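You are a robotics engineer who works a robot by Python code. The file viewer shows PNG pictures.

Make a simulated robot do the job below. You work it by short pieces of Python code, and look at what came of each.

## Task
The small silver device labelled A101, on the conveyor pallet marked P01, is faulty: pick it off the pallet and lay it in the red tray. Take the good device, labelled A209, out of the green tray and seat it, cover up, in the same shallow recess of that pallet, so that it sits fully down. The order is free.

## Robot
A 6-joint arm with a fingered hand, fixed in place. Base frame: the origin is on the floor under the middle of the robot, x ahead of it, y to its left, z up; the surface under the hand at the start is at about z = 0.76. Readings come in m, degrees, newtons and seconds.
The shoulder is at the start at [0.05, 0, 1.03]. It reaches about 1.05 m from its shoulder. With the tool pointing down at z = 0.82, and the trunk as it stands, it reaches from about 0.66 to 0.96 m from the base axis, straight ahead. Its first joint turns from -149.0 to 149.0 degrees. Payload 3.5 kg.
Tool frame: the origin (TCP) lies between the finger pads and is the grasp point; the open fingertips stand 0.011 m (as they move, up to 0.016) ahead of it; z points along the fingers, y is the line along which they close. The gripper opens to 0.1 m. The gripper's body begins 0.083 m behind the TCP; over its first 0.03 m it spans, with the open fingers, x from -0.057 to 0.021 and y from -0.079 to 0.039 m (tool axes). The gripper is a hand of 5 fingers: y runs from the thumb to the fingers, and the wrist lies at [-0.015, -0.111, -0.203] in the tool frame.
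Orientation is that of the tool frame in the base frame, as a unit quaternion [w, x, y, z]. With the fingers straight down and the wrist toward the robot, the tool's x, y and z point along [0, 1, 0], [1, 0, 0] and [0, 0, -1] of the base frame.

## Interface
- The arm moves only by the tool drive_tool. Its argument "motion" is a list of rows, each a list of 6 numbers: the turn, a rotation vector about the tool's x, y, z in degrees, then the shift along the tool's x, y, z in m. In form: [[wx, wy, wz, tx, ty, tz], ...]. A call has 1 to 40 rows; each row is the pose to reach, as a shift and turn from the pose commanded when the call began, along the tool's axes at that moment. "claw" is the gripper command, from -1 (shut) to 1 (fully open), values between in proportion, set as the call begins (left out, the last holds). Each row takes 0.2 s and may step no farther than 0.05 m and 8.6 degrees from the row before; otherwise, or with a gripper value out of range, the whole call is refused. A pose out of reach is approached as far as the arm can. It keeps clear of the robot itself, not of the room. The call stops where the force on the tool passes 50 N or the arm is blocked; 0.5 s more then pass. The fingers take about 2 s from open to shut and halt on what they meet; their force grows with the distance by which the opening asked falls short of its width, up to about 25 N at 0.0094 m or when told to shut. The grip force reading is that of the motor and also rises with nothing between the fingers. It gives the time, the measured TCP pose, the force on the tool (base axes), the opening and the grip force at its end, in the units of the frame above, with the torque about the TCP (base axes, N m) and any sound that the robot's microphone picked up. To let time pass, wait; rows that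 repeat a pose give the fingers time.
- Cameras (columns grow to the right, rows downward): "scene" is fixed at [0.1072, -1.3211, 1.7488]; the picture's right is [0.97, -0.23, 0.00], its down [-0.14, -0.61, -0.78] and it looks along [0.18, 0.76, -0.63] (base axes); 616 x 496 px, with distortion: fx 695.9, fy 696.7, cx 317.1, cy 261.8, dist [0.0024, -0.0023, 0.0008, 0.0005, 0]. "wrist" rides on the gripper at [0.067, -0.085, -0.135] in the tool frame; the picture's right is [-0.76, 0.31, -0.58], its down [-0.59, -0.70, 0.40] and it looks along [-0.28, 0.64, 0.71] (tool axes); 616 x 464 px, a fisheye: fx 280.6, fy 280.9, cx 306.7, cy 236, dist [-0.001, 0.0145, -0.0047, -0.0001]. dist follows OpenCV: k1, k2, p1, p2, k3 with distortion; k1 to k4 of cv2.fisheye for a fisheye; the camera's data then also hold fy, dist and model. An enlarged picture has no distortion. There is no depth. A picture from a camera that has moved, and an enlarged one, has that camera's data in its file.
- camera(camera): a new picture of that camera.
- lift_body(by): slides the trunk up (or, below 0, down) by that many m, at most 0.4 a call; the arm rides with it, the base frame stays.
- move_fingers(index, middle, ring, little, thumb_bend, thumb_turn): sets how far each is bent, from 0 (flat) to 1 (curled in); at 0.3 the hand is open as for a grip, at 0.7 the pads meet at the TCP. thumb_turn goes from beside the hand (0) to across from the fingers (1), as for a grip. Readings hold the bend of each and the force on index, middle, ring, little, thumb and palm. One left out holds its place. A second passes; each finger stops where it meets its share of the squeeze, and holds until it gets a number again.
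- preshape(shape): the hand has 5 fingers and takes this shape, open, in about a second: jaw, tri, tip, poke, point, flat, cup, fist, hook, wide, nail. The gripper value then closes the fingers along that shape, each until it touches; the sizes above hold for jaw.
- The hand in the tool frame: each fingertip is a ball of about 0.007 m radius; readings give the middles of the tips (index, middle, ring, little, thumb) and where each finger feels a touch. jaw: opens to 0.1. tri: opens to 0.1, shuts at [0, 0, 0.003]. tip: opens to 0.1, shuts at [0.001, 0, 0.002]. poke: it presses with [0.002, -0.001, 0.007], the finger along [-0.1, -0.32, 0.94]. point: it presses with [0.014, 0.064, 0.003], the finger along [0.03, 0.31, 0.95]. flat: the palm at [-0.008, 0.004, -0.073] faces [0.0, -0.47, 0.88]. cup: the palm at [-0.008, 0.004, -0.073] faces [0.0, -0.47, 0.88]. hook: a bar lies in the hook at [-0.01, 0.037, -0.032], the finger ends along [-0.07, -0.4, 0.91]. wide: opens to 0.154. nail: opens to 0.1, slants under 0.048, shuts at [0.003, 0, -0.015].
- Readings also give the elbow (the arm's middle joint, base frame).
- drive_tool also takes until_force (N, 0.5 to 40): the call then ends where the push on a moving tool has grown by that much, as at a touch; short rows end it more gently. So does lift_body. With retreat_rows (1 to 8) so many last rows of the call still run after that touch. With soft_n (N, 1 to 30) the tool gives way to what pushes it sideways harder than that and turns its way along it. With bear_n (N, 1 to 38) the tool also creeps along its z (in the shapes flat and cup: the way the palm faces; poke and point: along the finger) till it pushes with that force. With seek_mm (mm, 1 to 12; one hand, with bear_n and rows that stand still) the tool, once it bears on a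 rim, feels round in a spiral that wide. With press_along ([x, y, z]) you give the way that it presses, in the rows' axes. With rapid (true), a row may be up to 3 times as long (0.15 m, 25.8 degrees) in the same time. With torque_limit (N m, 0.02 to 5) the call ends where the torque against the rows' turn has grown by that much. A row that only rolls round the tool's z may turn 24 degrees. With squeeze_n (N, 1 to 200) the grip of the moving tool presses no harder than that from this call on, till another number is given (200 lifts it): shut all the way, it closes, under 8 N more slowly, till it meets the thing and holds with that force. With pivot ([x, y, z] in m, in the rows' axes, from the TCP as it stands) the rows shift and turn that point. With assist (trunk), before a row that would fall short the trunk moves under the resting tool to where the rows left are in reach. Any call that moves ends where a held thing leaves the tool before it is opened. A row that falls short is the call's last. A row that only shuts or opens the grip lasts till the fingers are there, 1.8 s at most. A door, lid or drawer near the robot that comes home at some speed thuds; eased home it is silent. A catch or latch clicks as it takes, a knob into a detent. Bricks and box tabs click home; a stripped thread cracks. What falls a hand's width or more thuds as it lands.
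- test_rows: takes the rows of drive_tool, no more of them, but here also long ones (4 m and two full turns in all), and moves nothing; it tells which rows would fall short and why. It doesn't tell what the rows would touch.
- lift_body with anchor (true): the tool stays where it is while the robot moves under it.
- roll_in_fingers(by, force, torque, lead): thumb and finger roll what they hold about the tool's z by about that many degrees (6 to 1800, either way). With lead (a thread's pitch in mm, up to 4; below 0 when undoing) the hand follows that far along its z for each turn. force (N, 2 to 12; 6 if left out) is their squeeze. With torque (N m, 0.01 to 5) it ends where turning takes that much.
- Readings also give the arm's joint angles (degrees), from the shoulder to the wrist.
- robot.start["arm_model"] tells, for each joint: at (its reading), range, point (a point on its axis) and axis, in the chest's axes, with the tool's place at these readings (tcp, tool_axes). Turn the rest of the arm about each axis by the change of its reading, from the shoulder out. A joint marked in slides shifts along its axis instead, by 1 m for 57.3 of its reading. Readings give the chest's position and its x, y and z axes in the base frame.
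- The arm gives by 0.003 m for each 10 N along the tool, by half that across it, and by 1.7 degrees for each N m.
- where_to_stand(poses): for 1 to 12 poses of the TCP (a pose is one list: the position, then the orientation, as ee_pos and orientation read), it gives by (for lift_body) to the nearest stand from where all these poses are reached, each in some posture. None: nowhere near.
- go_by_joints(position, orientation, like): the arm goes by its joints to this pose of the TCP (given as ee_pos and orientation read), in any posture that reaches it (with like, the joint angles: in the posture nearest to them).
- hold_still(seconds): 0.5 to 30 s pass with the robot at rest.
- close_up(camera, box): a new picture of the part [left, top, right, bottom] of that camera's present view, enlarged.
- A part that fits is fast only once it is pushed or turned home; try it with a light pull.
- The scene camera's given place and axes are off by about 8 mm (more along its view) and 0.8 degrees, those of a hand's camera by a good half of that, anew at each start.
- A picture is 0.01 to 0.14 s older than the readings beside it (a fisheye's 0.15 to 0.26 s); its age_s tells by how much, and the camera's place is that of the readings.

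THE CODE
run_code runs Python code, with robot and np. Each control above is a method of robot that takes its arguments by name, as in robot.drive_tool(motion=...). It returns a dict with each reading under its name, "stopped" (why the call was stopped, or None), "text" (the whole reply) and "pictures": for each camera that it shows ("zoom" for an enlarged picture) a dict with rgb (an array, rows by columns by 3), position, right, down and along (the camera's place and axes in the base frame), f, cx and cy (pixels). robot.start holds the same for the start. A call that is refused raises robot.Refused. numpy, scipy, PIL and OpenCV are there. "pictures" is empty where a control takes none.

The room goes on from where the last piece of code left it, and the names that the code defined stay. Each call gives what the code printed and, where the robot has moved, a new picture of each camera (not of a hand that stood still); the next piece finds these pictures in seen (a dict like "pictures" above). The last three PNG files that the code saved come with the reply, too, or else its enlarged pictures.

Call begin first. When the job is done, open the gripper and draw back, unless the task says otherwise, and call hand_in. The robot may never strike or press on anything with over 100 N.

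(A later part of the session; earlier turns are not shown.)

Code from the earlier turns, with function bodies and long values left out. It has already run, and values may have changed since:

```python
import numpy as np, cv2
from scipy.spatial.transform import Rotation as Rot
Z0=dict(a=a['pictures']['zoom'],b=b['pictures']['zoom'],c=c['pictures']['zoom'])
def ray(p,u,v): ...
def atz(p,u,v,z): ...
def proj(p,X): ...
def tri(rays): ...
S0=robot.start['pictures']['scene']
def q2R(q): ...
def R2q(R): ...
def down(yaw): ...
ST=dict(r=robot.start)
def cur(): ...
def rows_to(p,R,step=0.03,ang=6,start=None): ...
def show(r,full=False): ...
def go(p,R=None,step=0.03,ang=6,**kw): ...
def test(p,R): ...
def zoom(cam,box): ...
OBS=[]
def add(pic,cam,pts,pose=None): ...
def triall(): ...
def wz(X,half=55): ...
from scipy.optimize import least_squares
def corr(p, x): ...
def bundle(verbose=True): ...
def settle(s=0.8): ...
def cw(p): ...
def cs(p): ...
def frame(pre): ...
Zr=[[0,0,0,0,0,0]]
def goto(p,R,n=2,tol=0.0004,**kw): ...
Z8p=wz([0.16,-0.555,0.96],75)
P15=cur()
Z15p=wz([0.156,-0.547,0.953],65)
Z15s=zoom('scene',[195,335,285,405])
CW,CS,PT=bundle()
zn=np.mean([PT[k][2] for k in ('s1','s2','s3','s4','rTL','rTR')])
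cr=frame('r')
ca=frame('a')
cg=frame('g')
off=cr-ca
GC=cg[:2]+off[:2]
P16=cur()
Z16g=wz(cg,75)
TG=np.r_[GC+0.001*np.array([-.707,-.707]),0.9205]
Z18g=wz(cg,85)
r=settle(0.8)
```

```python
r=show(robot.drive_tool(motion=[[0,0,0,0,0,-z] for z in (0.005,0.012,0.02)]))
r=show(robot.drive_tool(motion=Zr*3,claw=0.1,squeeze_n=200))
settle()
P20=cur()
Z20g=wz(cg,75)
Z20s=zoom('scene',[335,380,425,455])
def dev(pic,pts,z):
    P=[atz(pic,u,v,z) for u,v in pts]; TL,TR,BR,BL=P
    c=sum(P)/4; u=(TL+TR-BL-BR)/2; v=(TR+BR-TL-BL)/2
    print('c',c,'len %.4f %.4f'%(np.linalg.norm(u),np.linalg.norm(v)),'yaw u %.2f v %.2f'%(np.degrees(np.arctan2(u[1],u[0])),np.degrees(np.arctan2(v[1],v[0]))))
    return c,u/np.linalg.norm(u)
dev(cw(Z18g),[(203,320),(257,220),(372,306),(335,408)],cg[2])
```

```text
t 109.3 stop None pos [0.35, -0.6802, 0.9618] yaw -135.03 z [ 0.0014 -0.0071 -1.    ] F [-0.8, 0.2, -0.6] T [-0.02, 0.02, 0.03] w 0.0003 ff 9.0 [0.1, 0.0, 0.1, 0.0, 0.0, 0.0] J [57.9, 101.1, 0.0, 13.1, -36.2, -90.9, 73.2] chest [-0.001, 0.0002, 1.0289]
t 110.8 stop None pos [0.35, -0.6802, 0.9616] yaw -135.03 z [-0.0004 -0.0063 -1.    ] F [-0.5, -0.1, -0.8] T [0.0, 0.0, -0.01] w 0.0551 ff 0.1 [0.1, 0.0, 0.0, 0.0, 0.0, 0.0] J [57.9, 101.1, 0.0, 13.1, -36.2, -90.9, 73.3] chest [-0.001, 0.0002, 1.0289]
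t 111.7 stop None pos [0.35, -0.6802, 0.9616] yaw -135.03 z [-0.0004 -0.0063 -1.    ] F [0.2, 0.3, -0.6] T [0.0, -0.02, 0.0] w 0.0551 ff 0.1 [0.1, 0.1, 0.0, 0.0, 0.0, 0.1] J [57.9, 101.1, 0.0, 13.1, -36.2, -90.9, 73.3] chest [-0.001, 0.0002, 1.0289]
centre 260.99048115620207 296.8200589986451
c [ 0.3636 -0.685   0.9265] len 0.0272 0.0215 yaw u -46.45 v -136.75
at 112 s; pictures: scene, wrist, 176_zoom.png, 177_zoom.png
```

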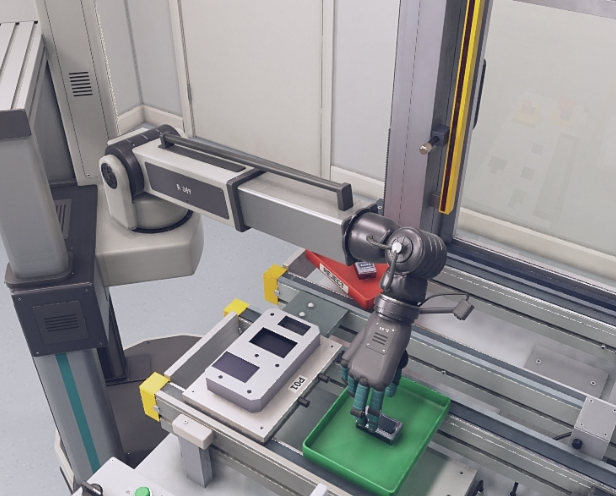

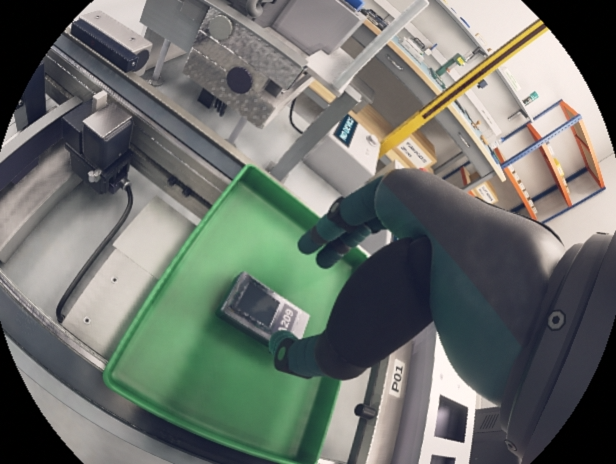

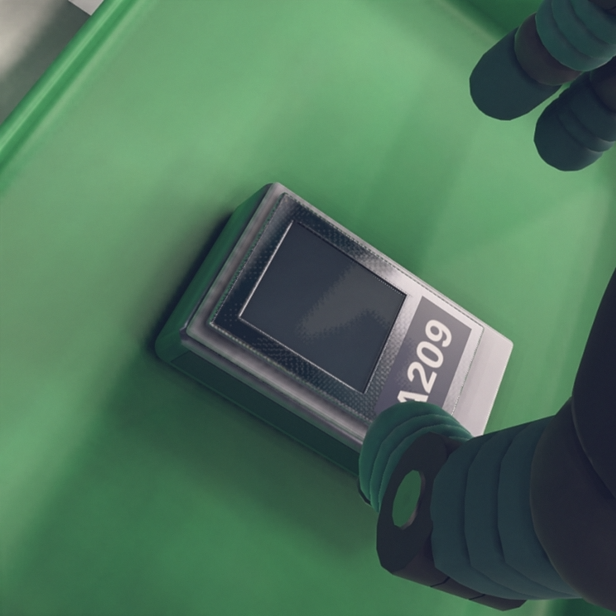

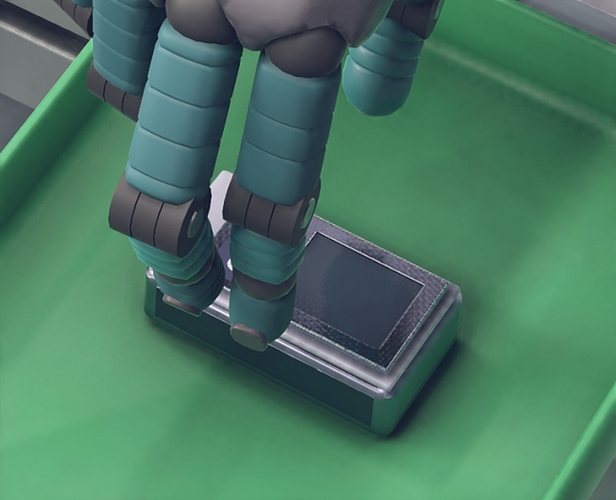

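```python
c,u=dev(cw(Z20g),[(238,316),(293,220),(407,294),(365,393)],cg[2])
GC2=c[:2]-0.0108*u[:2]; yw=np.degrees(np.arctan2(u[1],u[0]))-90-0.2; print(GC2,yw)
TG=np.r_[GC2,0.9195]
go(TG+[0,0,0.03],down(yw),step=0.005); settle(0.5)
go(TG+[0,0,0.006],down(yw),step=0.005,until_force=3); settle(0.5)
go(TG,down(yw),step=0.003,until_force=3); settle(0.5)
print('target',TG)
```

```text
c [ 0.3608 -0.6834  0.9265] len 0.0277 0.0214 yaw u -45.25 v -136.17
[ 0.3532 -0.6758] -135.45196181793185
t 112.6 stop None pos [0.351, -0.6739, 0.9479] yaw -135.54 z [ 0.0021 -0.0052 -1.    ] F [-0.2, 0.1, 0.6] T [-0.03, 0.02, 0.0] w 0.0551 ff 0.1 [0.1, 0.0, 0.0, 0.1, 0.0, 0.0] J [57.6, 100.0, 0.0, 12.8, -36.3, -90.6, 74.6] chest [-0.001, 0.0002, 1.0289]
t 113.1 stop None pos [0.351, -0.674, 0.9482] yaw -135.54 z [ 0.0021 -0.0052 -1.    ] F [0.1, 0.1, -1.0] T [0.0, 0.02, 0.03] w 0.0551 ff 0.1 [0.1, 0.0, 0.1, 0.0, 0.1, 0.0] J [57.6, 100.1, 0.0, 12.8, -36.2, -90.6, 74.6] chest [-0.001, 0.0002, 1.0289]
t 114.6 stop None pos [0.3555, -0.6787, 0.9269] yaw -135.54 z [-0.004  0.006 -1.   ] F [-0.3, -0.2, -0.5] T [-0.05, -0.02, 0.0] w 0.0551 ff 0.2 [0.0, 0.0, 0.1, 0.1, 0.1, 0.0] J [57.5, 98.2, 0.0, 13.0, -36.1, -89.7, 75.3] chest [-0.001, 0.0002, 1.0289]
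t 115.1 stop None pos [0.3555, -0.6786, 0.9269] yaw -135.43 z [-0.0029  0.0034 -1.    ] F [-0.5, 0.3, -0.2] T [-0.01, 0.0, 0.01] w 0.0551 ff 0.0 [0.0, 0.0, 0.0, 0.0, 0.0, 0.0] J [57.5, 98.2, 0.0, 13.0, -36.1, -89.7, 75.3] chest [-0.001, 0.0002, 1.0289]
t 116.1 stop None pos [0.353, -0.6749, 0.9193] yaw -135.43 z [-0.0029  0.0034 -1.    ] F [0.1, -0.2, 0.5] T [0.01, -0.01, 0.0] w 0.0551 ff 0.1 [0.1, 0.0, 0.0, 0.0, 0.1, 0.0] J [57.5, 97.7, 0.0, 12.7, -36.1, -89.3, 75.7] chest [-0.001, 0.0002, 1.0289]
t 116.6 stop None pos [0.353, -0.6749, 0.9193] yaw -135.43 z [-0.0029  0.0034 -1.    ] F [-0.3, 0.4, -1.0] T [0.0, 0.01, -0.01] w 0.0551 ff 0.0 [0.0, 0.1, 0.0, 0.0, 0.0, 0.1] J [57.5, 97.7, 0.0, 12.7, -36.1, -89.3, 75.6] chest [-0.001, 0.0002, 1.0289]
target [ 0.3532 -0.6758  0.9195]
at 117 s; pictures: scene, wrist
```

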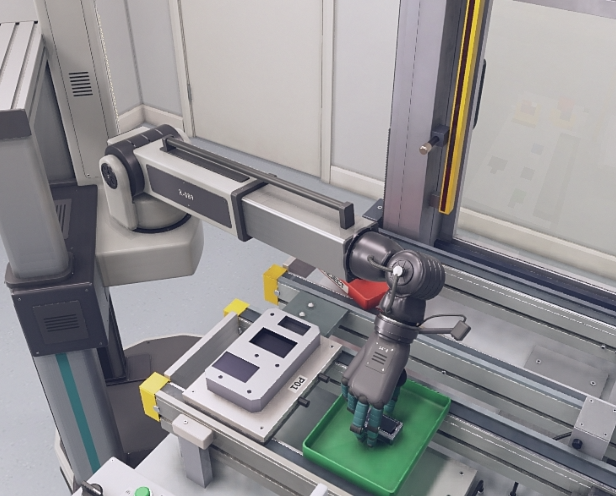

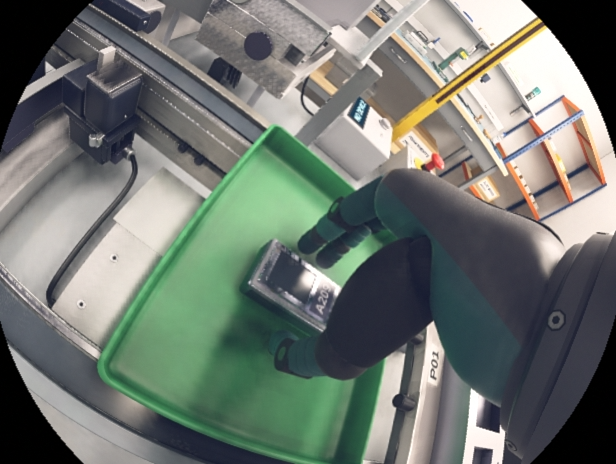

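```python
def fin(r): print('   w',r['grip_width'],'ff',r['finger_force'],r['finger forces'],'bend',r['bend'],'tips',[r['fingertips'][i] for i in (0,1,4)],'touch',r.get('touch'),'meanF',r.get('mean force'))
r=show(robot.drive_tool(motion=Zr*3,claw=-0.40)); fin(r)
for i in range(2):
    r=robot.hold_still(seconds=1.0); ST['r']=r; fin(r)
Z21w=zoom('wrist',[205,195,375,365])
Z21s=zoom('scene',[335,380,425,455])
```

```text
t 118.3 stop None pos [0.353, -0.6749, 0.9193] yaw -135.43 z [-0.004  0.006 -1.   ] F [0.2, 0.3, -0.2] T [0.01, 0.02, 0.0] w 0.0315 ff 5.1 [3.8, 4.0, 0.0, 0.0, 7.7, 0.0] J [57.5, 97.7, 0.0, 12.7, -36.1, -89.3, 75.6] chest [-0.001, 0.0002, 1.0289]
   w 0.0315 ff 5.1 [3.8, 4.0, 0.0, 0.0, 7.7, 0.0] bend [0.59, 0.6, 0.99, 1.0, 0.55, 1.0] tips [[0.0088, 0.0208, 0.0036], [-0.0096, 0.0198, 0.0041], [0.0006, -0.0264, 0.0023]] touch [[0.0088, 0.0159, 0.0043], [-0.0084, 0.0146, 0.0038], None, None, [0.0004, -0.0217, 0.0024]] meanF [0.0, 0.14, 0.03]
   w 0.0308 ff 1.9 [2.1, 2.5, 0.1, 0.0, 4.2, 0.0] bend [0.6, 0.6, 1.0, 1.0, 0.55, 1.0] tips [[0.0093, 0.0198, 0.0036], [-0.0084, 0.0199, 0.0037], [0.0006, -0.028, 0.003]] touch [[0.0085, 0.0139, 0.0044], [-0.0084, 0.0142, 0.0034], None, None, [0.0002, -0.0222, 0.0027]] meanF [0.03, -0.48, 0.42]
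   w 0.0322 ff 3.9 [1.1, 1.7, 0.1, 0.0, 2.4, 0.0] bend [0.61, 0.6, 0.98, 1.0, 0.55, 1.0] tips [[0.0093, 0.0198, 0.0036], [-0.008, 0.0191, 0.0041], [0.0003, -0.0289, 0.0028]] touch [[0.0083, 0.0133, 0.0043], [-0.0085, 0.0134, 0.0043], None, None, [0.0001, -0.0215, 0.0027]] meanF [-0.08, 0.15, 1.01]
at 120 s; pictures: scene, wrist, 189_zoom.png, 190_zoom.png
```

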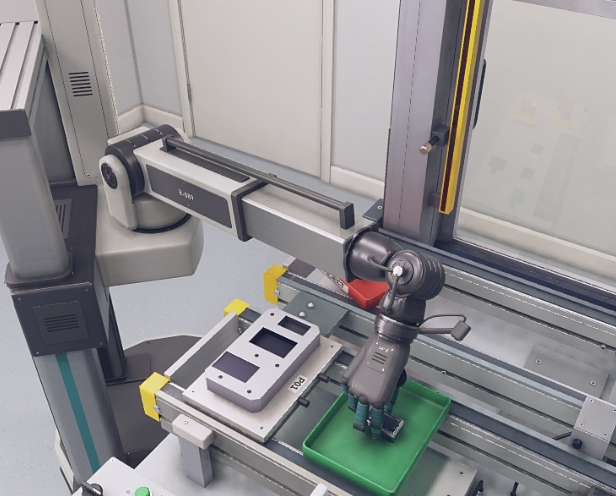

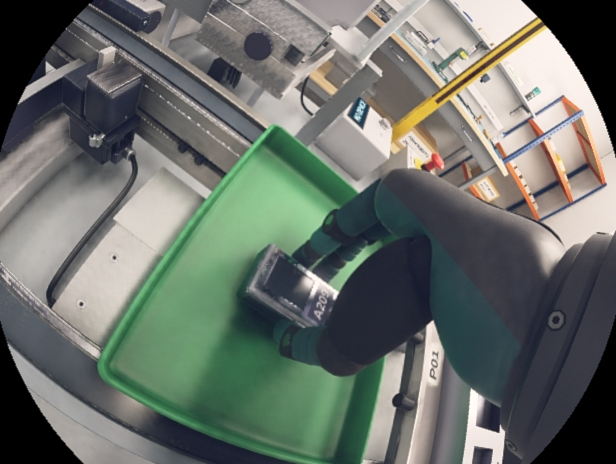

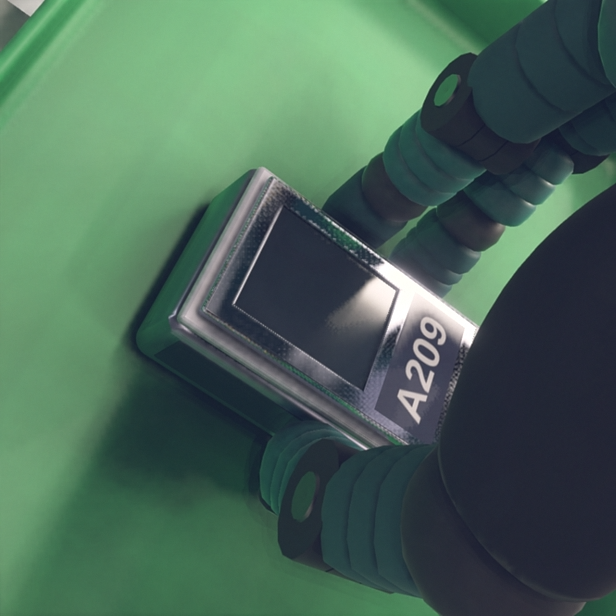

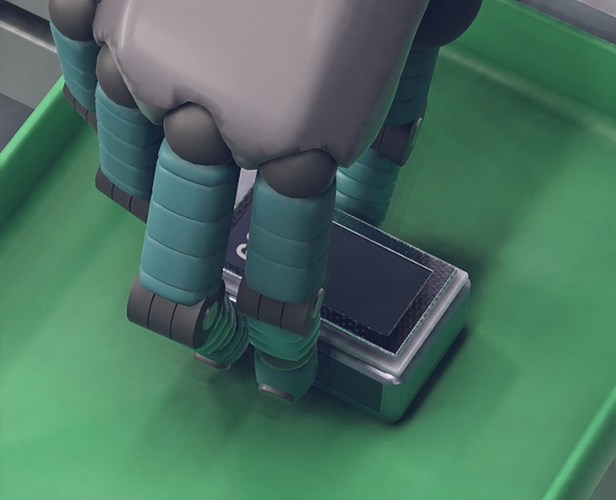

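```python
for i in range(4):
    r=robot.hold_still(seconds=1.0); ST['r']=r; fin(r)
print(r['text'])
```

```text
w 0.0322 ff 5.1 [1.1, 1.5, 0.1, 0.0, 2.4, 0.0] bend [0.61, 0.6, 0.98, 1.0, 0.55, 1.0] tips [[0.009, 0.0194, 0.0047], [-0.0094, 0.0185, 0.0044], [0.0003, -0.0289, 0.0028]] touch [[0.0086, 0.014, 0.0042], [-0.0088, 0.013, 0.004], None, None, [-0.0002, -0.0231, 0.0031]] meanF [0.37, 0.12, 0.81]
   w 0.0306 ff 1.5 [1.0, 1.3, 0.0, 0.0, 2.4, 0.0] bend [0.6, 0.6, 0.97, 1.0, 0.55, 1.0] tips [[0.0097, 0.0201, 0.0044], [-0.0094, 0.0185, 0.0044], [0.0003, -0.0289, 0.0028]] touch [[0.0084, 0.0139, 0.0042], [-0.0092, 0.0132, 0.004], None, None, [0.0007, -0.0222, 0.0031]] meanF [0.06, 0.02, 0.48]
   w 0.0289 ff 0.5 [1.0, 1.2, 0.1, 0.0, 2.0, 0.0] bend [0.59, 0.6, 0.95, 0.98, 0.55, 1.0] tips [[0.0097, 0.0201, 0.0044], [-0.0094, 0.0185, 0.0044], [-0.0006, -0.0293, 0.0036]] touch [[0.009, 0.0144, 0.0042], [-0.0087, 0.0131, 0.0041], None, None, [-0.0001, -0.022, 0.0035]] meanF [-0.09, 0.01, 0.78]
   w 0.0291 ff 0.3 [0.7, 1.0, 0.0, 0.1, 1.4, 0.1] bend [0.59, 0.6, 0.94, 0.97, 0.54, 1.0] tips [[0.0097, 0.0201, 0.0044], [-0.0094, 0.0185, 0.0044], [0.0002, -0.028, 0.0027]] touch [[0.0088, 0.0137, 0.0042], [-0.0079, 0.0123, 0.0045], None, None, [-0.0002, -0.0237, 0.0033]] meanF [-0.2, -0.21, 0.54]
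time: 124.3
ee_pos: [0.3531, -0.6748, 0.9194]
orientation: [-0.002, 0.922, -0.386, -0.002]
force: [-1.2, -1.2, 0.7]
mean force: [-0.2, -0.21, 0.54]
torque: [0.0, -0.01, -0.02]
grip_width: 0.0291
finger_force: 0.3
shape: tri
bend: [0.59, 0.6, 0.94, 0.97, 0.54, 1.0]
finger forces: [0.7, 1.0, 0.0, 0.1, 1.4, 0.1]
fingertips: [[0.0097, 0.0201, 0.0044], [-0.0094, 0.0185, 0.0044], [-0.0227, -0.0172, -0.0416], [-0.0329, -0.0156, -0.0498], [0.0002, -0.028, 0.0027]]
touch: [[0.0088, 0.0137, 0.0042], [-0.0079, 0.0123, 0.0045], -, -, [-0.0002, -0.0237, 0.0033]]
joint angles: [57.5, 97.7, 0.0, 12.7, -36.1, -89.3, 75.6]
elbow: [0.3696, -0.5029, 1.1081]
trunk travel left (down, up): [-0.524, 0.186]
chest position: [-0.0011, 0.0002, 1.0289]
chest axes: [[1.0, 0.0, 0.0012], [0.0, 1.0, 0.0007], [-0.0012, -0.0007, 1.0]]
at 124 s; pictures: scene, wrist
```

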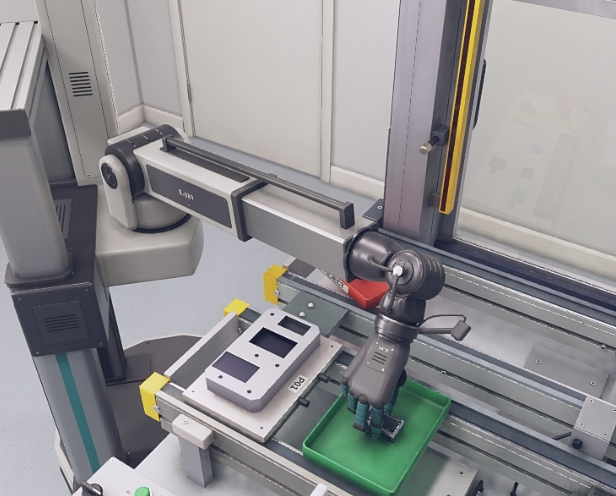

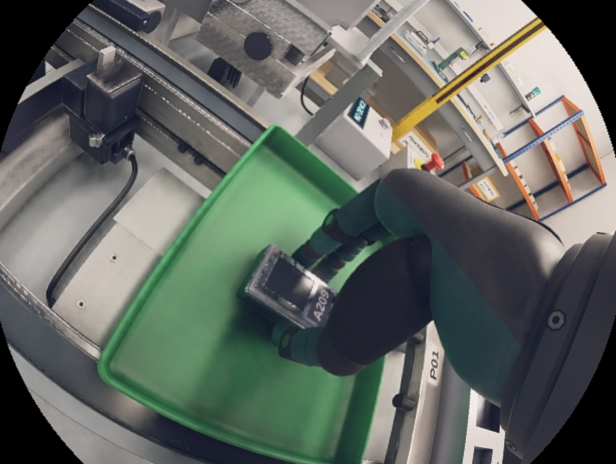

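```python
r=show(robot.drive_tool(motion=Zr*3,claw=0.1))
# device centre was about 4.5 mm toward the thumb; follow it, with the hand 1 mm to the finger side
r=show(robot.drive_tool(motion=[[0,0,0,0,-0.0035,0]]*2)); settle(0.5)
Z22w=zoom('wrist',[205,195,375,365])
```

```text
t 126.0 stop None pos [0.3532, -0.6748, 0.9191] yaw -135.43 z [-0.0021  0.0052 -1.    ] F [-0.5, 0.3, 0.0] T [0.0, 0.03, -0.01] w 0.0579 ff 0.0 [0.0, 0.0, 0.0, 0.0, 0.0, 0.0] J [57.5, 97.6, 0.0, 12.7, -36.1, -89.3, 75.7] chest [-0.001, 0.0002, 1.0289]
t 126.6 stop None pos [0.3556, -0.6711, 0.918] yaw -135.43 z [-0.0021  0.0052 -1.    ] F [-0.2, -0.2, 0.5] T [0.0, -0.01, -0.01] w 0.0578 ff 0.0 [0.0, 0.0, 0.1, 0.1, 0.1, 0.0] J [57.2, 97.6, 0.0, 12.6, -36.2, -89.5, 75.9] chest [-0.001, 0.0002, 1.0289]
t 127.1 stop None pos [0.3556, -0.6712, 0.9184] yaw -135.43 z [-0.0021  0.0052 -1.    ] F [0.5, -0.6, 0.2] T [0.02, -0.04, -0.02] w 0.0578 ff 0.0 [0.0, 0.0, 0.2, 0.1, 0.0, 0.0] J [57.2, 97.7, 0.0, 12.6, -36.2, -89.5, 75.9] chest [-0.001, 0.0002, 1.0289]
at 127 s; pictures: scene, wrist, 200_zoom.png
```

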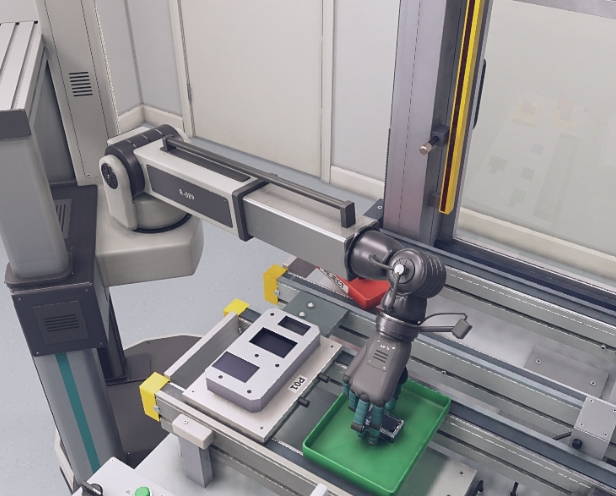

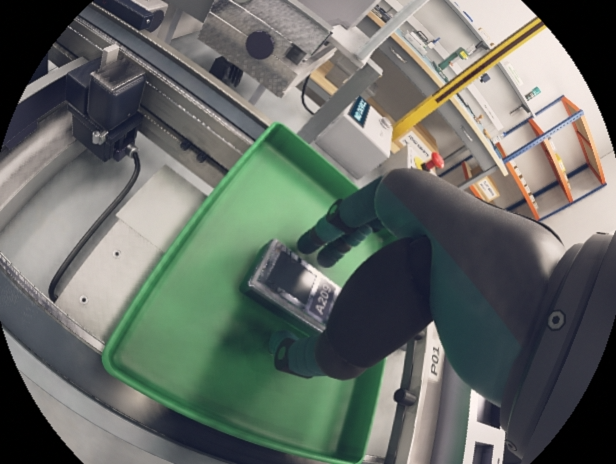

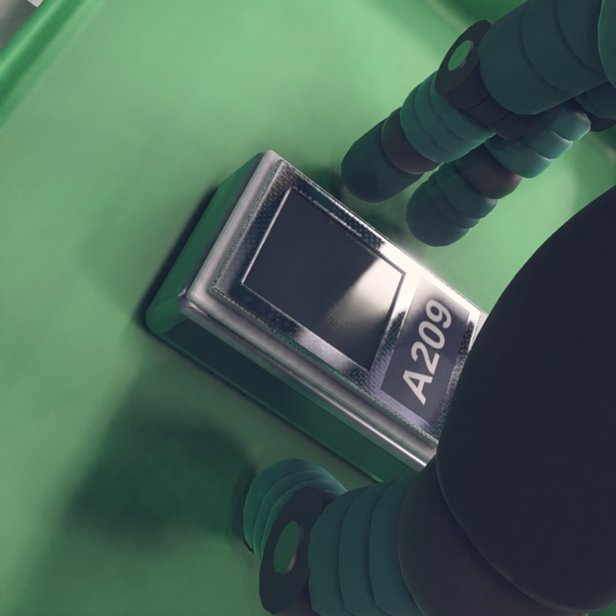

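```python
c,u=dev(cw(Z22w),[(243,285),(289,186),(405,272),(372,372)],cg[2])
p0,R0=cur(); print('device centre in tool',R0.inv().apply(c-0.0108*u-p0))
r=show(robot.drive_tool(motion=[[0,0,0,0,0,-0.0008]]*2)); settle(0.5)
r=show(robot.drive_tool(motion=Zr*1,claw=-1,squeeze_n=9)); fin(r)
r=show(robot.drive_tool(motion=[[0,0,0,0,0,-0.0025],[0,0,0,0,0,-0.005]])); fin(r)
for i in range(4):
    r=robot.hold_still(seconds=1.0); ST['r']=r; fin(r)
Z23w=zoom('wrist',[205,195,375,365])
Z23s=zoom('scene',[335,380,425,455])
```

```text
c [ 0.3649 -0.6805  0.9265] len 0.0275 0.0214 yaw u -45.96 v -134.73
device centre in tool [ 0.0023 -0.0002 -0.0081]
t 127.6 stop None pos [0.357, -0.6711, 0.9212] yaw -135.43 z [-0.0021  0.0052 -1.    ] F [-0.1, -0.1, -0.6] T [-0.01, 0.03, -0.03] w 0.0578 ff 0.1 [0.1, 0.0, 0.1, 0.0, 0.0, 0.1] J [57.1, 97.7, 0.0, 12.7, -36.2, -89.6, 75.9] chest [-0.001, 0.0002, 1.0289]
t 128.1 stop None pos [0.357, -0.6711, 0.9212] yaw -135.43 z [-0.0021  0.0052 -1.    ] F [-0.3, 0.3, 0.0] T [0.0, 0.0, -0.02] w 0.0578 ff 0.1 [0.0, 0.1, 0.0, 0.1, 0.0, 0.0] J [57.1, 97.7, 0.0, 12.6, -36.2, -89.6, 75.9] chest [-0.001, 0.0002, 1.0289]
t 130.2 stop None pos [0.3565, -0.6708, 0.9215] yaw -135.43 z [-0.0021  0.0052 -1.    ] F [-0.1, 0.3, -0.5] T [-0.02, 0.0, 0.01] w 0.0309 ff 9.2 [4.5, 4.4, 0.0, 0.0, 8.9, 0.0] J [57.2, 97.8, 0.0, 12.6, -36.2, -89.6, 75.8] chest [-0.001, 0.0002, 1.0289]
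   w 0.0309 ff 9.2 [4.5, 4.4, 0.0, 0.0, 8.9, 0.0] bend [0.59, 0.59, 0.96, 0.99, 0.56, 1.0] tips [[0.0086, 0.0211, 0.0042], [-0.0089, 0.0195, 0.0038], [-0.0005, -0.0258, 0.0031]] touch [[0.0092, 0.0161, 0.0045], [-0.0089, 0.0152, 0.0043], None, None, [-0.0004, -0.0204, 0.0032]] meanF [0.02, 0.11, 0.2]
t 131.1 stop None pos [0.3554, -0.6714, 0.9243] yaw -135.54 z [-0.004  0.006 -1.   ] F [0.4, -0.1, -0.1] T [-0.01, -0.01, 0.03] w 0.0304 ff 9.3 [4.7, 4.9, 0.0, 0.0, 9.5, 0.1] J [57.2, 98.1, 0.0, 12.7, -36.1, -89.9, 75.6] chest [-0.001, 0.0002, 1.0289]
   w 0.0304 ff 9.3 [4.7, 4.9, 0.0, 0.0, 9.5, 0.1] bend [0.59, 0.6, 1.0, 1.0, 0.56, 1.0] tips [[0.0086, 0.0211, 0.0042], [-0.0089, 0.0195, 0.0038], [-0.0005, -0.0258, 0.0031]] touch [[0.0099, 0.0165, 0.0042], [-0.0091, 0.0152, 0.0038], None, None, [-0.0001, -0.0203, 0.0033]] meanF None
   w 0.0304 ff 8.8 [4.6, 5.0, 0.0, 0.1, 9.6, 0.0] bend [0.59, 0.6, 1.0, 1.0, 0.56, 1.0] tips [[0.0086, 0.0211, 0.0042], [-0.0089, 0.0195, 0.0038], [-0.0005, -0.0258, 0.0031]] touch [[0.0098, 0.0162, 0.0039], [-0.0101, 0.0154, 0.0043], None, None, [-0.0004, -0.0201, 0.0028]] meanF [-0.03, 0.17, -0.25]
   w 0.0304 ff 9.3 [4.7, 5.0, 0.1, 0.0, 9.6, 0.1] bend [0.59, 0.6, 1.0, 1.0, 0.56, 1.0] tips [[0.0086, 0.0211, 0.0042], [-0.0089, 0.0195, 0.0038], [-0.0005, -0.0258, 0.0031]] touch [[0.0091, 0.016, 0.004], [-0.0095, 0.0146, 0.0037], None, None, [-0.0002, -0.0201, 0.0026]] meanF [0.17, 0.21, -0.59]
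   w 0.0298 ff 9.1 [4.2, 4.6, 0.1, 0.0, 8.8, 0.0] bend [0.6, 0.6, 1.0, 1.0, 0.56, 1.0] tips [[0.0084, 0.0194, 0.0042], [-0.0089, 0.0195, 0.0038], [-0.0005, -0.0258, 0.0031]] touch [[0.0089, 0.015, 0.0042], [-0.0089, 0.0146, 0.0032], None, None, [-0.0006, -0.0215, 0.0027]] meanF [0.14, -0.07, -0.25]
   w 0.0285 ff 8.9 [4.2, 4.7, 0.1, 0.0, 8.9, 0.0] bend [0.59, 0.59, 1.0, 1.0, 0.56, 1.0] tips [[0.0084, 0.0194, 0.0042], [-0.0089, 0.0195, 0.0038], [-0.0005, -0.0258, 0.0031]] touch [[0.0092, 0.0154, 0.004], [-0.0087, 0.0153, 0.0045], None, None, [0.0003, -0.0205, 0.0031]] meanF [-0.02, -0.31, -0.48]
at 135 s; pictures: scene, wrist, 210_zoom.png, 211_zoom.png
```

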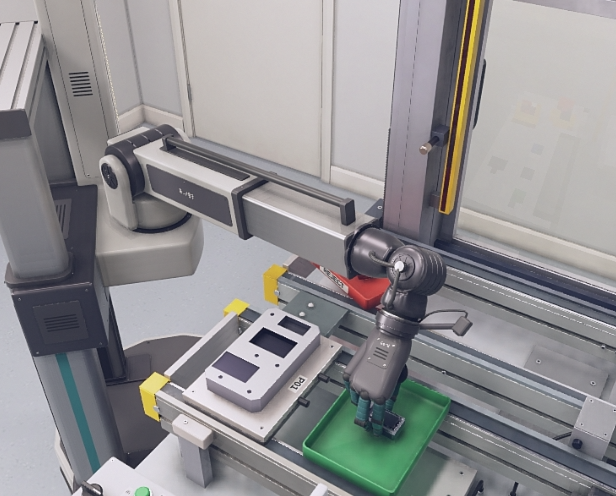

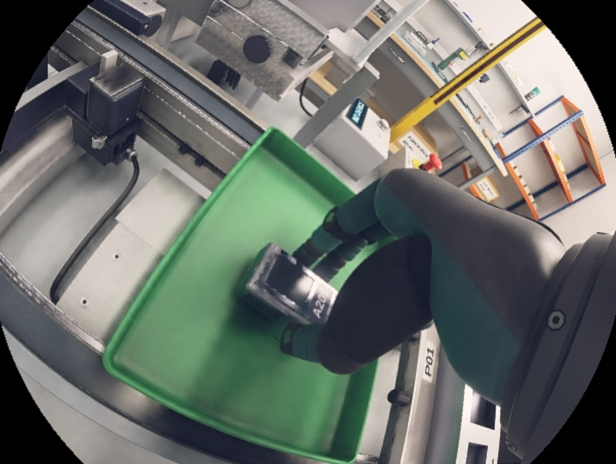

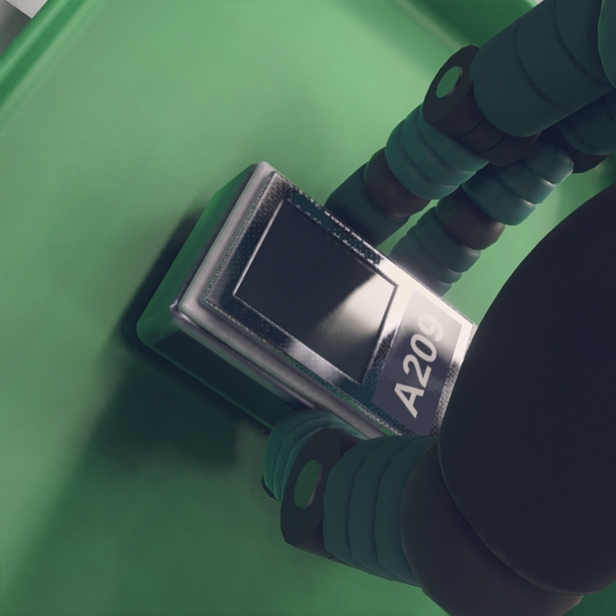

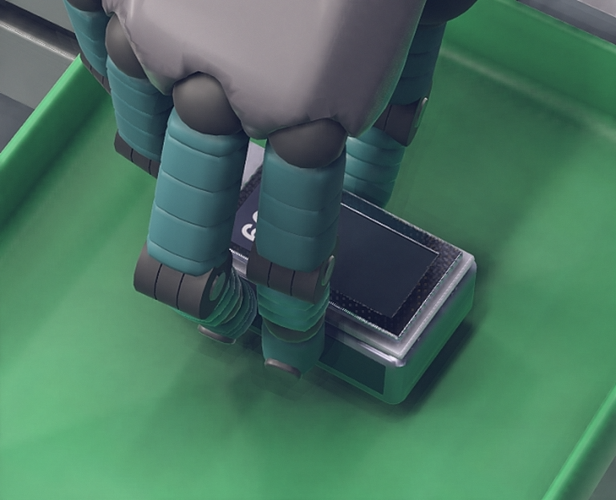

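```python
for i in range(5):
    r=robot.hold_still(seconds=1.5); ST['r']=r; fin(r)
Z24w=zoom('wrist',[205,195,375,365])
```

```text
w 0.0285 ff 9.2 [4.4, 4.7, 0.0, 0.0, 8.8, 0.0] bend [0.59, 0.59, 1.0, 1.0, 0.56, 1.0] tips [[0.0084, 0.0194, 0.0042], [-0.0089, 0.0195, 0.0038], [-0.0005, -0.0258, 0.0031]] touch [[0.0091, 0.0163, 0.0035], [-0.0086, 0.0155, 0.0039], None, None, [0.0, -0.0213, 0.0023]] meanF [0.08, -0.17, -0.4]
   w 0.0285 ff 9.6 [4.3, 4.8, 0.0, 0.1, 8.9, 0.0] bend [0.59, 0.59, 1.0, 1.0, 0.56, 1.0] tips [[0.0084, 0.0194, 0.0042], [-0.0089, 0.0195, 0.0038], [-0.0005, -0.0258, 0.0031]] touch [[0.0087, 0.0161, 0.0038], [-0.0091, 0.0141, 0.0044], None, None, [0.0002, -0.0216, 0.0023]] meanF [0.02, -0.01, -0.39]
   w 0.0285 ff 8.9 [4.3, 4.7, 0.1, 0.0, 8.9, 0.0] bend [0.59, 0.59, 1.0, 1.0, 0.56, 1.0] tips [[0.0084, 0.0194, 0.0042], [-0.0089, 0.0195, 0.0038], [-0.0005, -0.0258, 0.0031]] touch [[0.0088, 0.016, 0.0046], [-0.0088, 0.0151, 0.0045], None, None, [-0.0004, -0.021, 0.0029]] meanF [0.04, -0.24, -0.41]
   w 0.0285 ff 9.2 [4.4, 4.7, 0.1, 0.0, 8.9, 0.0] bend [0.59, 0.59, 1.0, 1.0, 0.56, 1.0] tips [[0.0084, 0.0194, 0.0042], [-0.0089, 0.0195, 0.0038], [-0.0005, -0.0258, 0.0031]] touch [[0.0092, 0.016, 0.0038], [-0.009, 0.0154, 0.0034], None, None, [-0.0003, -0.0213, 0.0031]] meanF [0.02, -0.1, -0.49]
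   w 0.0285 ff 8.8 [4.3, 4.7, 0.1, 0.0, 8.9, 0.1] bend [0.59, 0.59, 1.0, 1.0, 0.56, 1.0] tips [[0.0084, 0.0194, 0.0042], [-0.0089, 0.0195, 0.0038], [-0.0005, -0.0258, 0.0031]] touch [[0.0093, 0.0157, 0.0043], [-0.0085, 0.015, 0.0043], None, None, [0.0009, -0.0207, 0.0025]] meanF [-0.24, -0.17, -0.6]
at 143 s; pictures: scene, wrist, 218_zoom.png
```

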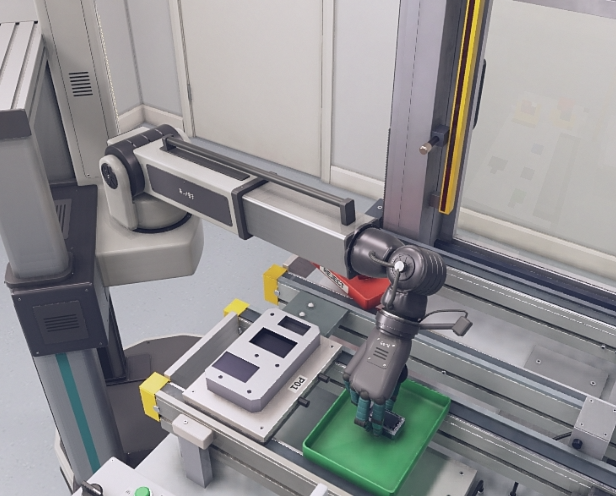

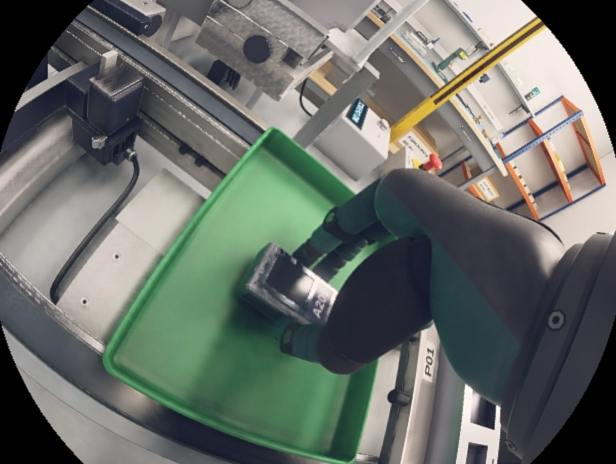

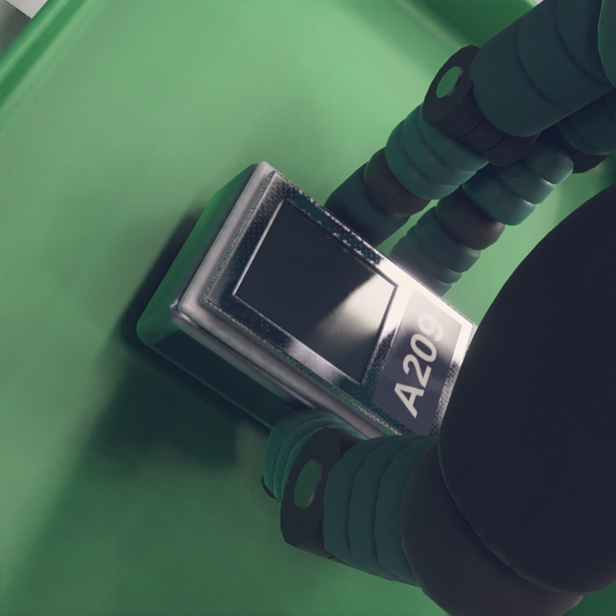

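```python
ok=True
for dz in (0.012,0.025,0.035):
    n=int(np.ceil(dz/0.005))
    r=show(robot.drive_tool(motion=[[0,0,0,0,0,-dz*i/n] for i in range(1,n+1)]))
    if r['stopped']: ok=False;break
    r=robot.hold_still(seconds=0.8); ST['r']=r; fin(r)
    if r['grip_width']<0.027: ok=False;break
print(ok)
P25=cur()
Z25w=zoom('wrist',[205,195,375,365])
uv=proj(cs(S0),P25[0]); Z25s=zoom('scene',[uv[0]-45,uv[1]-40,uv[0]+45,uv[1]+35])
```

```text
t 143.5 stop None pos [0.3568, -0.6718, 0.9376] yaw -135.54 z [-0.0048  0.0042 -1.    ] F [-0.5, -0.5, 0.1] T [-0.04, -0.02, 0.05] w 0.0285 ff 8.6 [4.2, 4.7, 0.1, 0.0, 8.9, 0.0] J [57.2, 99.1, 0.0, 12.8, -36.1, -90.7, 75.0] chest [-0.001, 0.0002, 1.0289]
   w 0.0285 ff 9.0 [4.3, 4.7, 0.0, 0.0, 9.0, 0.1] bend [0.59, 0.59, 1.0, 1.0, 0.56, 1.0] tips [[0.0084, 0.0194, 0.0042], [-0.0089, 0.0195, 0.0038], [-0.0005, -0.0258, 0.0031]] touch [[0.0085, 0.0163, 0.004], [-0.0092, 0.0147, 0.0043], None, None, [-0.0006, -0.0218, 0.003]] meanF [0.24, -0.02, -0.57]
t 145.8 stop None pos [0.3539, -0.6724, 0.9631] yaw -135.54 z [-0.0032  0.0079 -1.    ] F [0.0, 0.2, -1.2] T [0.01, 0.01, -0.01] w 0.0279 ff 9.1 [4.0, 5.0, 0.0, 0.0, 8.7, 0.1] J [57.3, 101.2, 0.0, 13.0, -36.2, -92.3, 73.7] chest [-0.001, 0.0002, 1.0289]
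   w 0.0279 ff 8.8 [3.8, 5.0, 0.0, 0.1, 8.8, 0.0] bend [0.6, 0.6, 1.0, 1.0, 0.56, 1.0] tips [[0.0083, 0.0201, 0.0042], [-0.0074, 0.0186, 0.0036], [0.0012, -0.0269, 0.0025]] touch [[0.0093, 0.0154, 0.0044], [-0.0078, 0.0144, 0.0034], None, None, [0.0001, -0.0214, 0.0026]] meanF [0.07, 0.1, -0.43]
t 148.5 stop None pos [0.355, -0.6719, 0.9973] yaw -135.43 z [-0.0029  0.0034 -1.    ] F [-0.4, 0.2, -1.3] T [0.01, -0.03, -0.02] w 0.0279 ff 9.1 [3.7, 5.5, 0.0, 0.1, 9.4, 0.0] J [57.2, 103.9, 0.0, 13.5, -36.3, -94.4, 72.2] chest [-0.001, 0.0002, 1.0289]
   w 0.0279 ff 9.4 [3.8, 5.4, 0.1, 0.1, 9.4, 0.0] bend [0.6, 0.6, 1.0, 1.0, 0.56, 1.0] tips [[0.0083, 0.0201, 0.0042], [-0.0074, 0.0186, 0.0036], [-0.0002, -0.027, 0.0033]] touch [[0.0089, 0.0158, 0.0039], [-0.0076, 0.013, 0.0038], None, None, [0.0004, -0.0208, 0.0031]] meanF [-0.06, -0.02, -0.72]
True
at 149 s; pictures: scene, wrist, 226_zoom.png, 227_zoom.png
```

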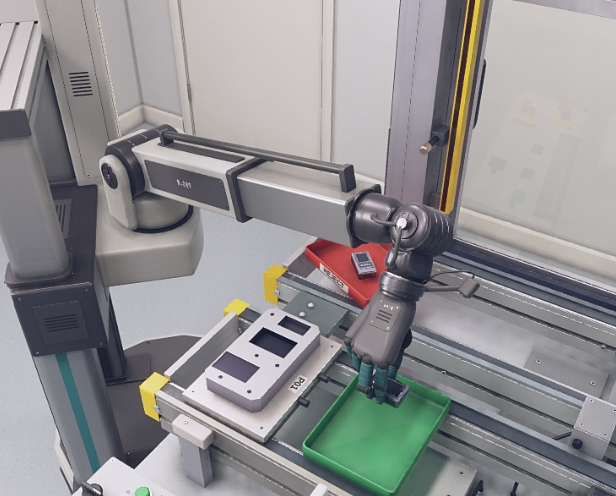

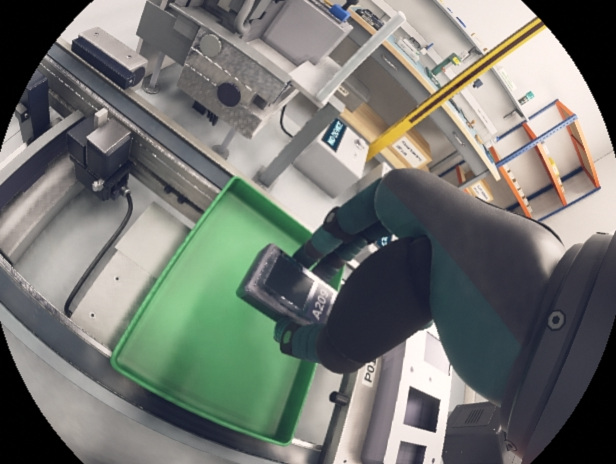

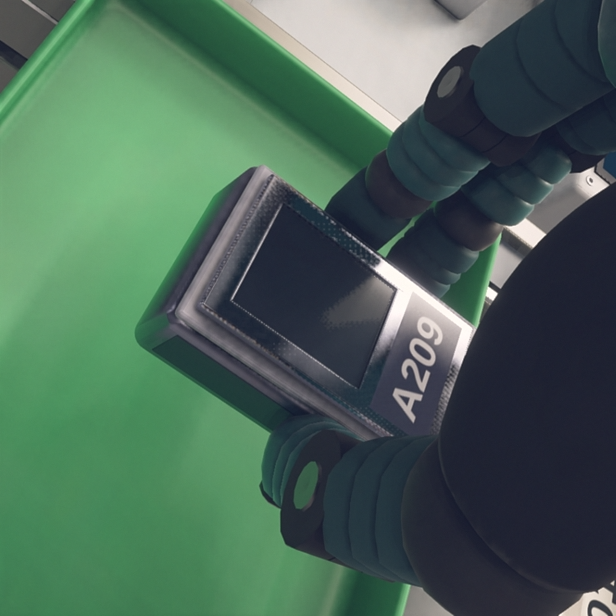

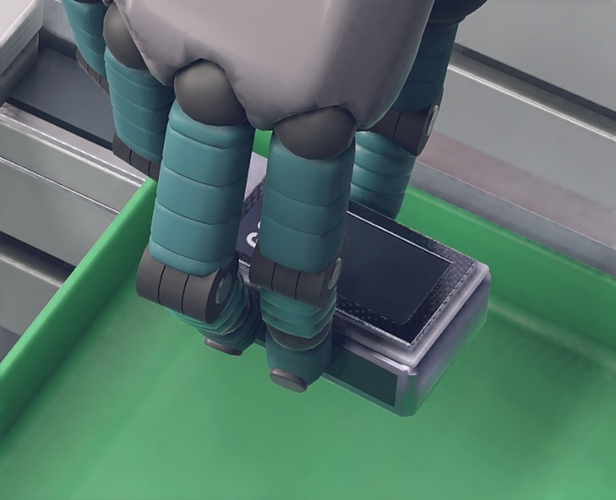

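```python
def smooth(p,R,n,**kw):
    last=np.array(rows_to(p,R)[-1])
    s=[0.5-0.5*np.cos(np.pi*i/n) for i in range(1,n+1)]
    return show(robot.drive_tool(motion=[[float(v) for v in last*k] for k in s],**kw))
TP=np.r_[cr[:2]+0.003*np.array([-.707,-.707])-0.001*np.array([.707,-.707]),0.988]
r=smooth(TP,down(-135),18); r=settle(0.8); fin(r)
P26=cur(); print(TP)
Z26w=zoom('wrist',[195,195,365,365])
Z26s=zoom('scene',[195,325,285,400])
```

```text
t 153.1 stop None pos [0.1539, -0.5482, 0.9863] yaw -134.92 z [ 0.0089  0.0006 -1.    ] F [-0.1, -0.2, -0.7] T [0.01, 0.03, -0.02] w 0.0279 ff 9.0 [4.0, 5.1, 0.0, 0.0, 9.1, 0.1] J [69.4, 108.3, 0.0, 2.0, -32.8, -90.7, 59.9] chest [-0.0015, 0.0005, 1.0289]
t 153.9 stop None pos [0.154, -0.5483, 0.9862] yaw -134.92 z [ 0.0078  0.0033 -1.    ] F [0.2, 0.0, -1.2] T [0.0, -0.01, 0.02] w 0.0279 ff 9.2 [4.0, 5.1, 0.0, 0.1, 9.1, 0.0] J [69.4, 108.2, 0.0, 2.1, -32.9, -90.7, 59.9] chest [-0.0015, 0.0004, 1.0289]
   w 0.0279 ff 9.2 [4.0, 5.1, 0.0, 0.1, 9.1, 0.0] bend [0.59, 0.6, 1.0, 1.0, 0.56, 1.0] tips [[0.0087, 0.0204, 0.0038], [-0.0085, 0.0187, 0.0043], [0.0007, -0.0274, 0.0033]] touch [[0.0096, 0.0148, 0.0045], [-0.0087, 0.0148, 0.0035], None, None, [-0.0002, -0.0204, 0.0024]] meanF [0.1, -0.15, -0.68]
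[ 0.1534 -0.5484  0.988 ]
at 154 s; pictures: scene, wrist, 231_zoom.png, 232_zoom.png
```

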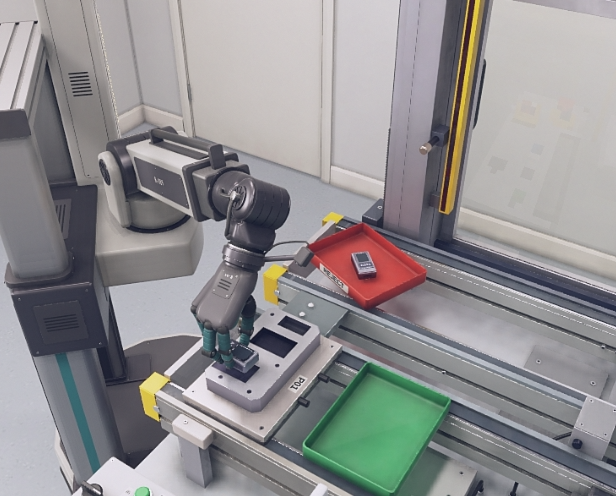

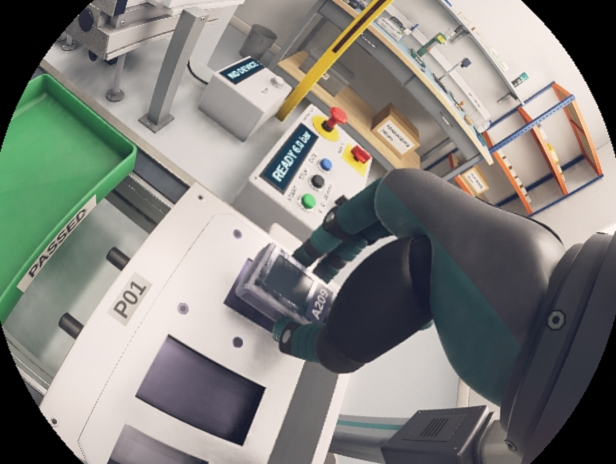

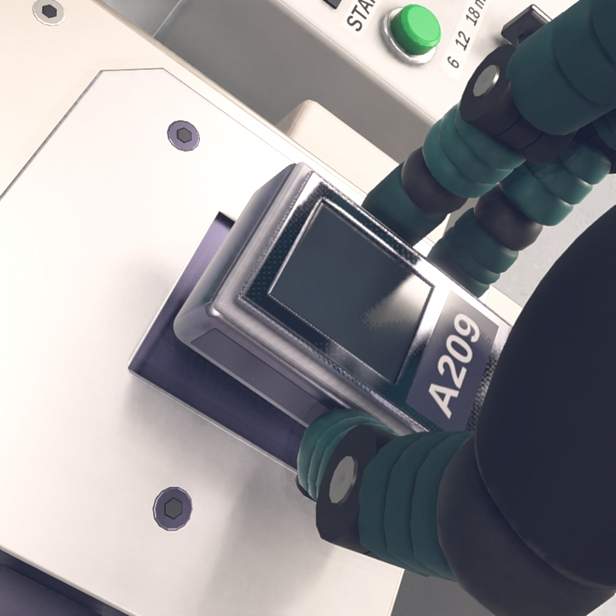

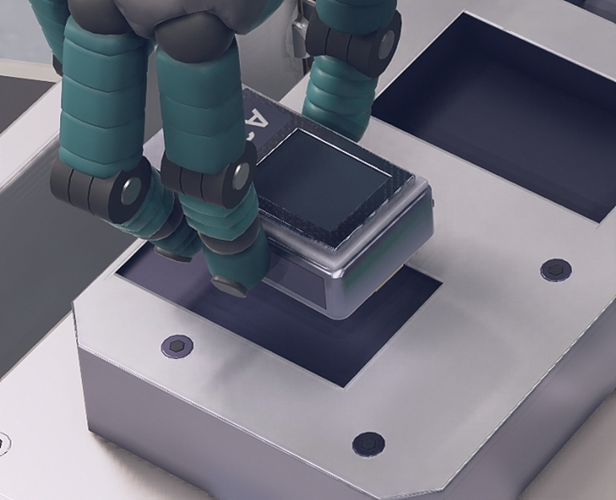

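```python
def local(pic,pts):
    def res(x):
        q=corr(pic,x); return np.r_[np.concatenate([proj(q,PT[k])-np.array(uv) for k,uv in pts.items()]),x[:3]/np.radians(0.1),x[3:]/0.0005]
    s=least_squares(res,np.zeros(6),x_scale=0.001); print('  local res',s.fun[:2*len(pts)].round(1)); return corr(pic,s.x)
SCR=dict(TL=[0.0137,0.01075,0],TR=[0.0137,-0.01075,0],BR=[-0.0137,-0.01075,0],BL=[-0.0137,0.01075,0])
U=np.array([np.cos(np.radians(-45.15)),np.sin(np.radians(-45.15)),0]);V=np.cross([0,0,1],U)
RN=Rot.from_matrix(np.c_[U,V,[0,0,1]])
def fitdev(views,z0):
    def res(x):
        R=RN*Rot.from_rotvec(x[:3]); out=[]
        for pic,pts in views:
            for k,uv in pts.items(): out+=list(proj(pic,cr+RN.apply(x[3:])+R.apply(SCR[k]))-np.array(uv))
        return np.r_[out,x[:2]/np.radians(3)]
    s=least_squares(res,np.r_[0,0,0,0.0108,0,z0],x_scale=0.001); x=s.x
    R=Rot.from_rotvec(x[:3]); b=x[3:]+R.apply([-0.0108,0,-0.021])
    print('res',s.fun.round(1)); print('rot deg (about u,v,z)',np.degrees(x[:3]),'screen centre mm',x[3:]*1000,'bottom centre mm (u,v,z)',b*1000)
    return x,b
# reference: A101 as it sat
print('A101 as found')
fitdev([(local(cw(Z8p),dict(s1=(194.5,466.5),s3=(415,221),s4=(211,82),rTL=(150,323),rTR=(248,160))),dict(TL=(249,285),TR=(302,191),BR=(415,265),BL=(374,361))),
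        (local(cs(Z0['c']),dict(s1=(435,201),s2=(594,277),s3=(157,365),s4=(378,478),rTL=(464,292),rTR=(350,412))),dict(BL=(289,186),TL=(398,238),TR=(333,305),BR=(224,250)))],0.018)
print('A209 now')
x,b=fitdev([(local(cw(Z26w),dict(s1=(173,508.5),s4=(183.5,135.5),rTL=(128,370),rTR=(219,211))),dict(TL=(269,295),TR=(324,198),BR=(435,286),BL=(396,385))),
        (local(cs(Z26s),dict(rTL=(443,283),rTR=(344,388),rBR=(114,272),s2=(555.5,270),s3=(177,347),s4=(369,444))),dict(BL=(297,128),TL=(392,176),TR=(335,234)))],0.04)
```

```text
A101 as found
  local res [ 0.3  0.3  0.6  0.2  0.2 -0.6 -0.   0.4 -0.8 -0.4]
  local res [ 0.6  0.2 -0.3 -0.1  0.8  0.1 -0.1 -0.3 -0.3 -0.1 -0.7  0.2]
res [ 2.   0.6  0.2 -0.8 -0.2 -0.3  0.   0.9  0.6 -0.5  0.5  1.2  0.9  0.3
  0.2  0.2 -0.   0.2]
rot deg (about u,v,z) [-0.0796  0.5295  0.1414] screen centre mm [10.6421 -0.0158 17.8638] bottom centre mm (u,v,z) [-0.3514 -0.0718 -3.0355]
A209 now
  local res [ 0.5  0.7  0.1  0.4  0.2 -1.   0.1  0.5]
  local res [-0.2  0.  -0.5 -0.5  0.8  0.7  0.2 -0.1  0.2 -0.4 -0.6  0.3]
res [ 0.2 -0.3 -2.8  0.9  0.  -0.8 -0.4 -0.7  1.   0.1 -0.9 -0.  -3.2 -2.4
 -0.1 -0. ]
rot deg (about u,v,z) [-0.4181 -0.1372 -1.828 ] screen centre mm [12.5794  0.9815 38.5153] bottom centre mm (u,v,z) [ 1.8328  1.1719 17.4888]
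at 154 s; pictures: none, as the robot has not moved
```

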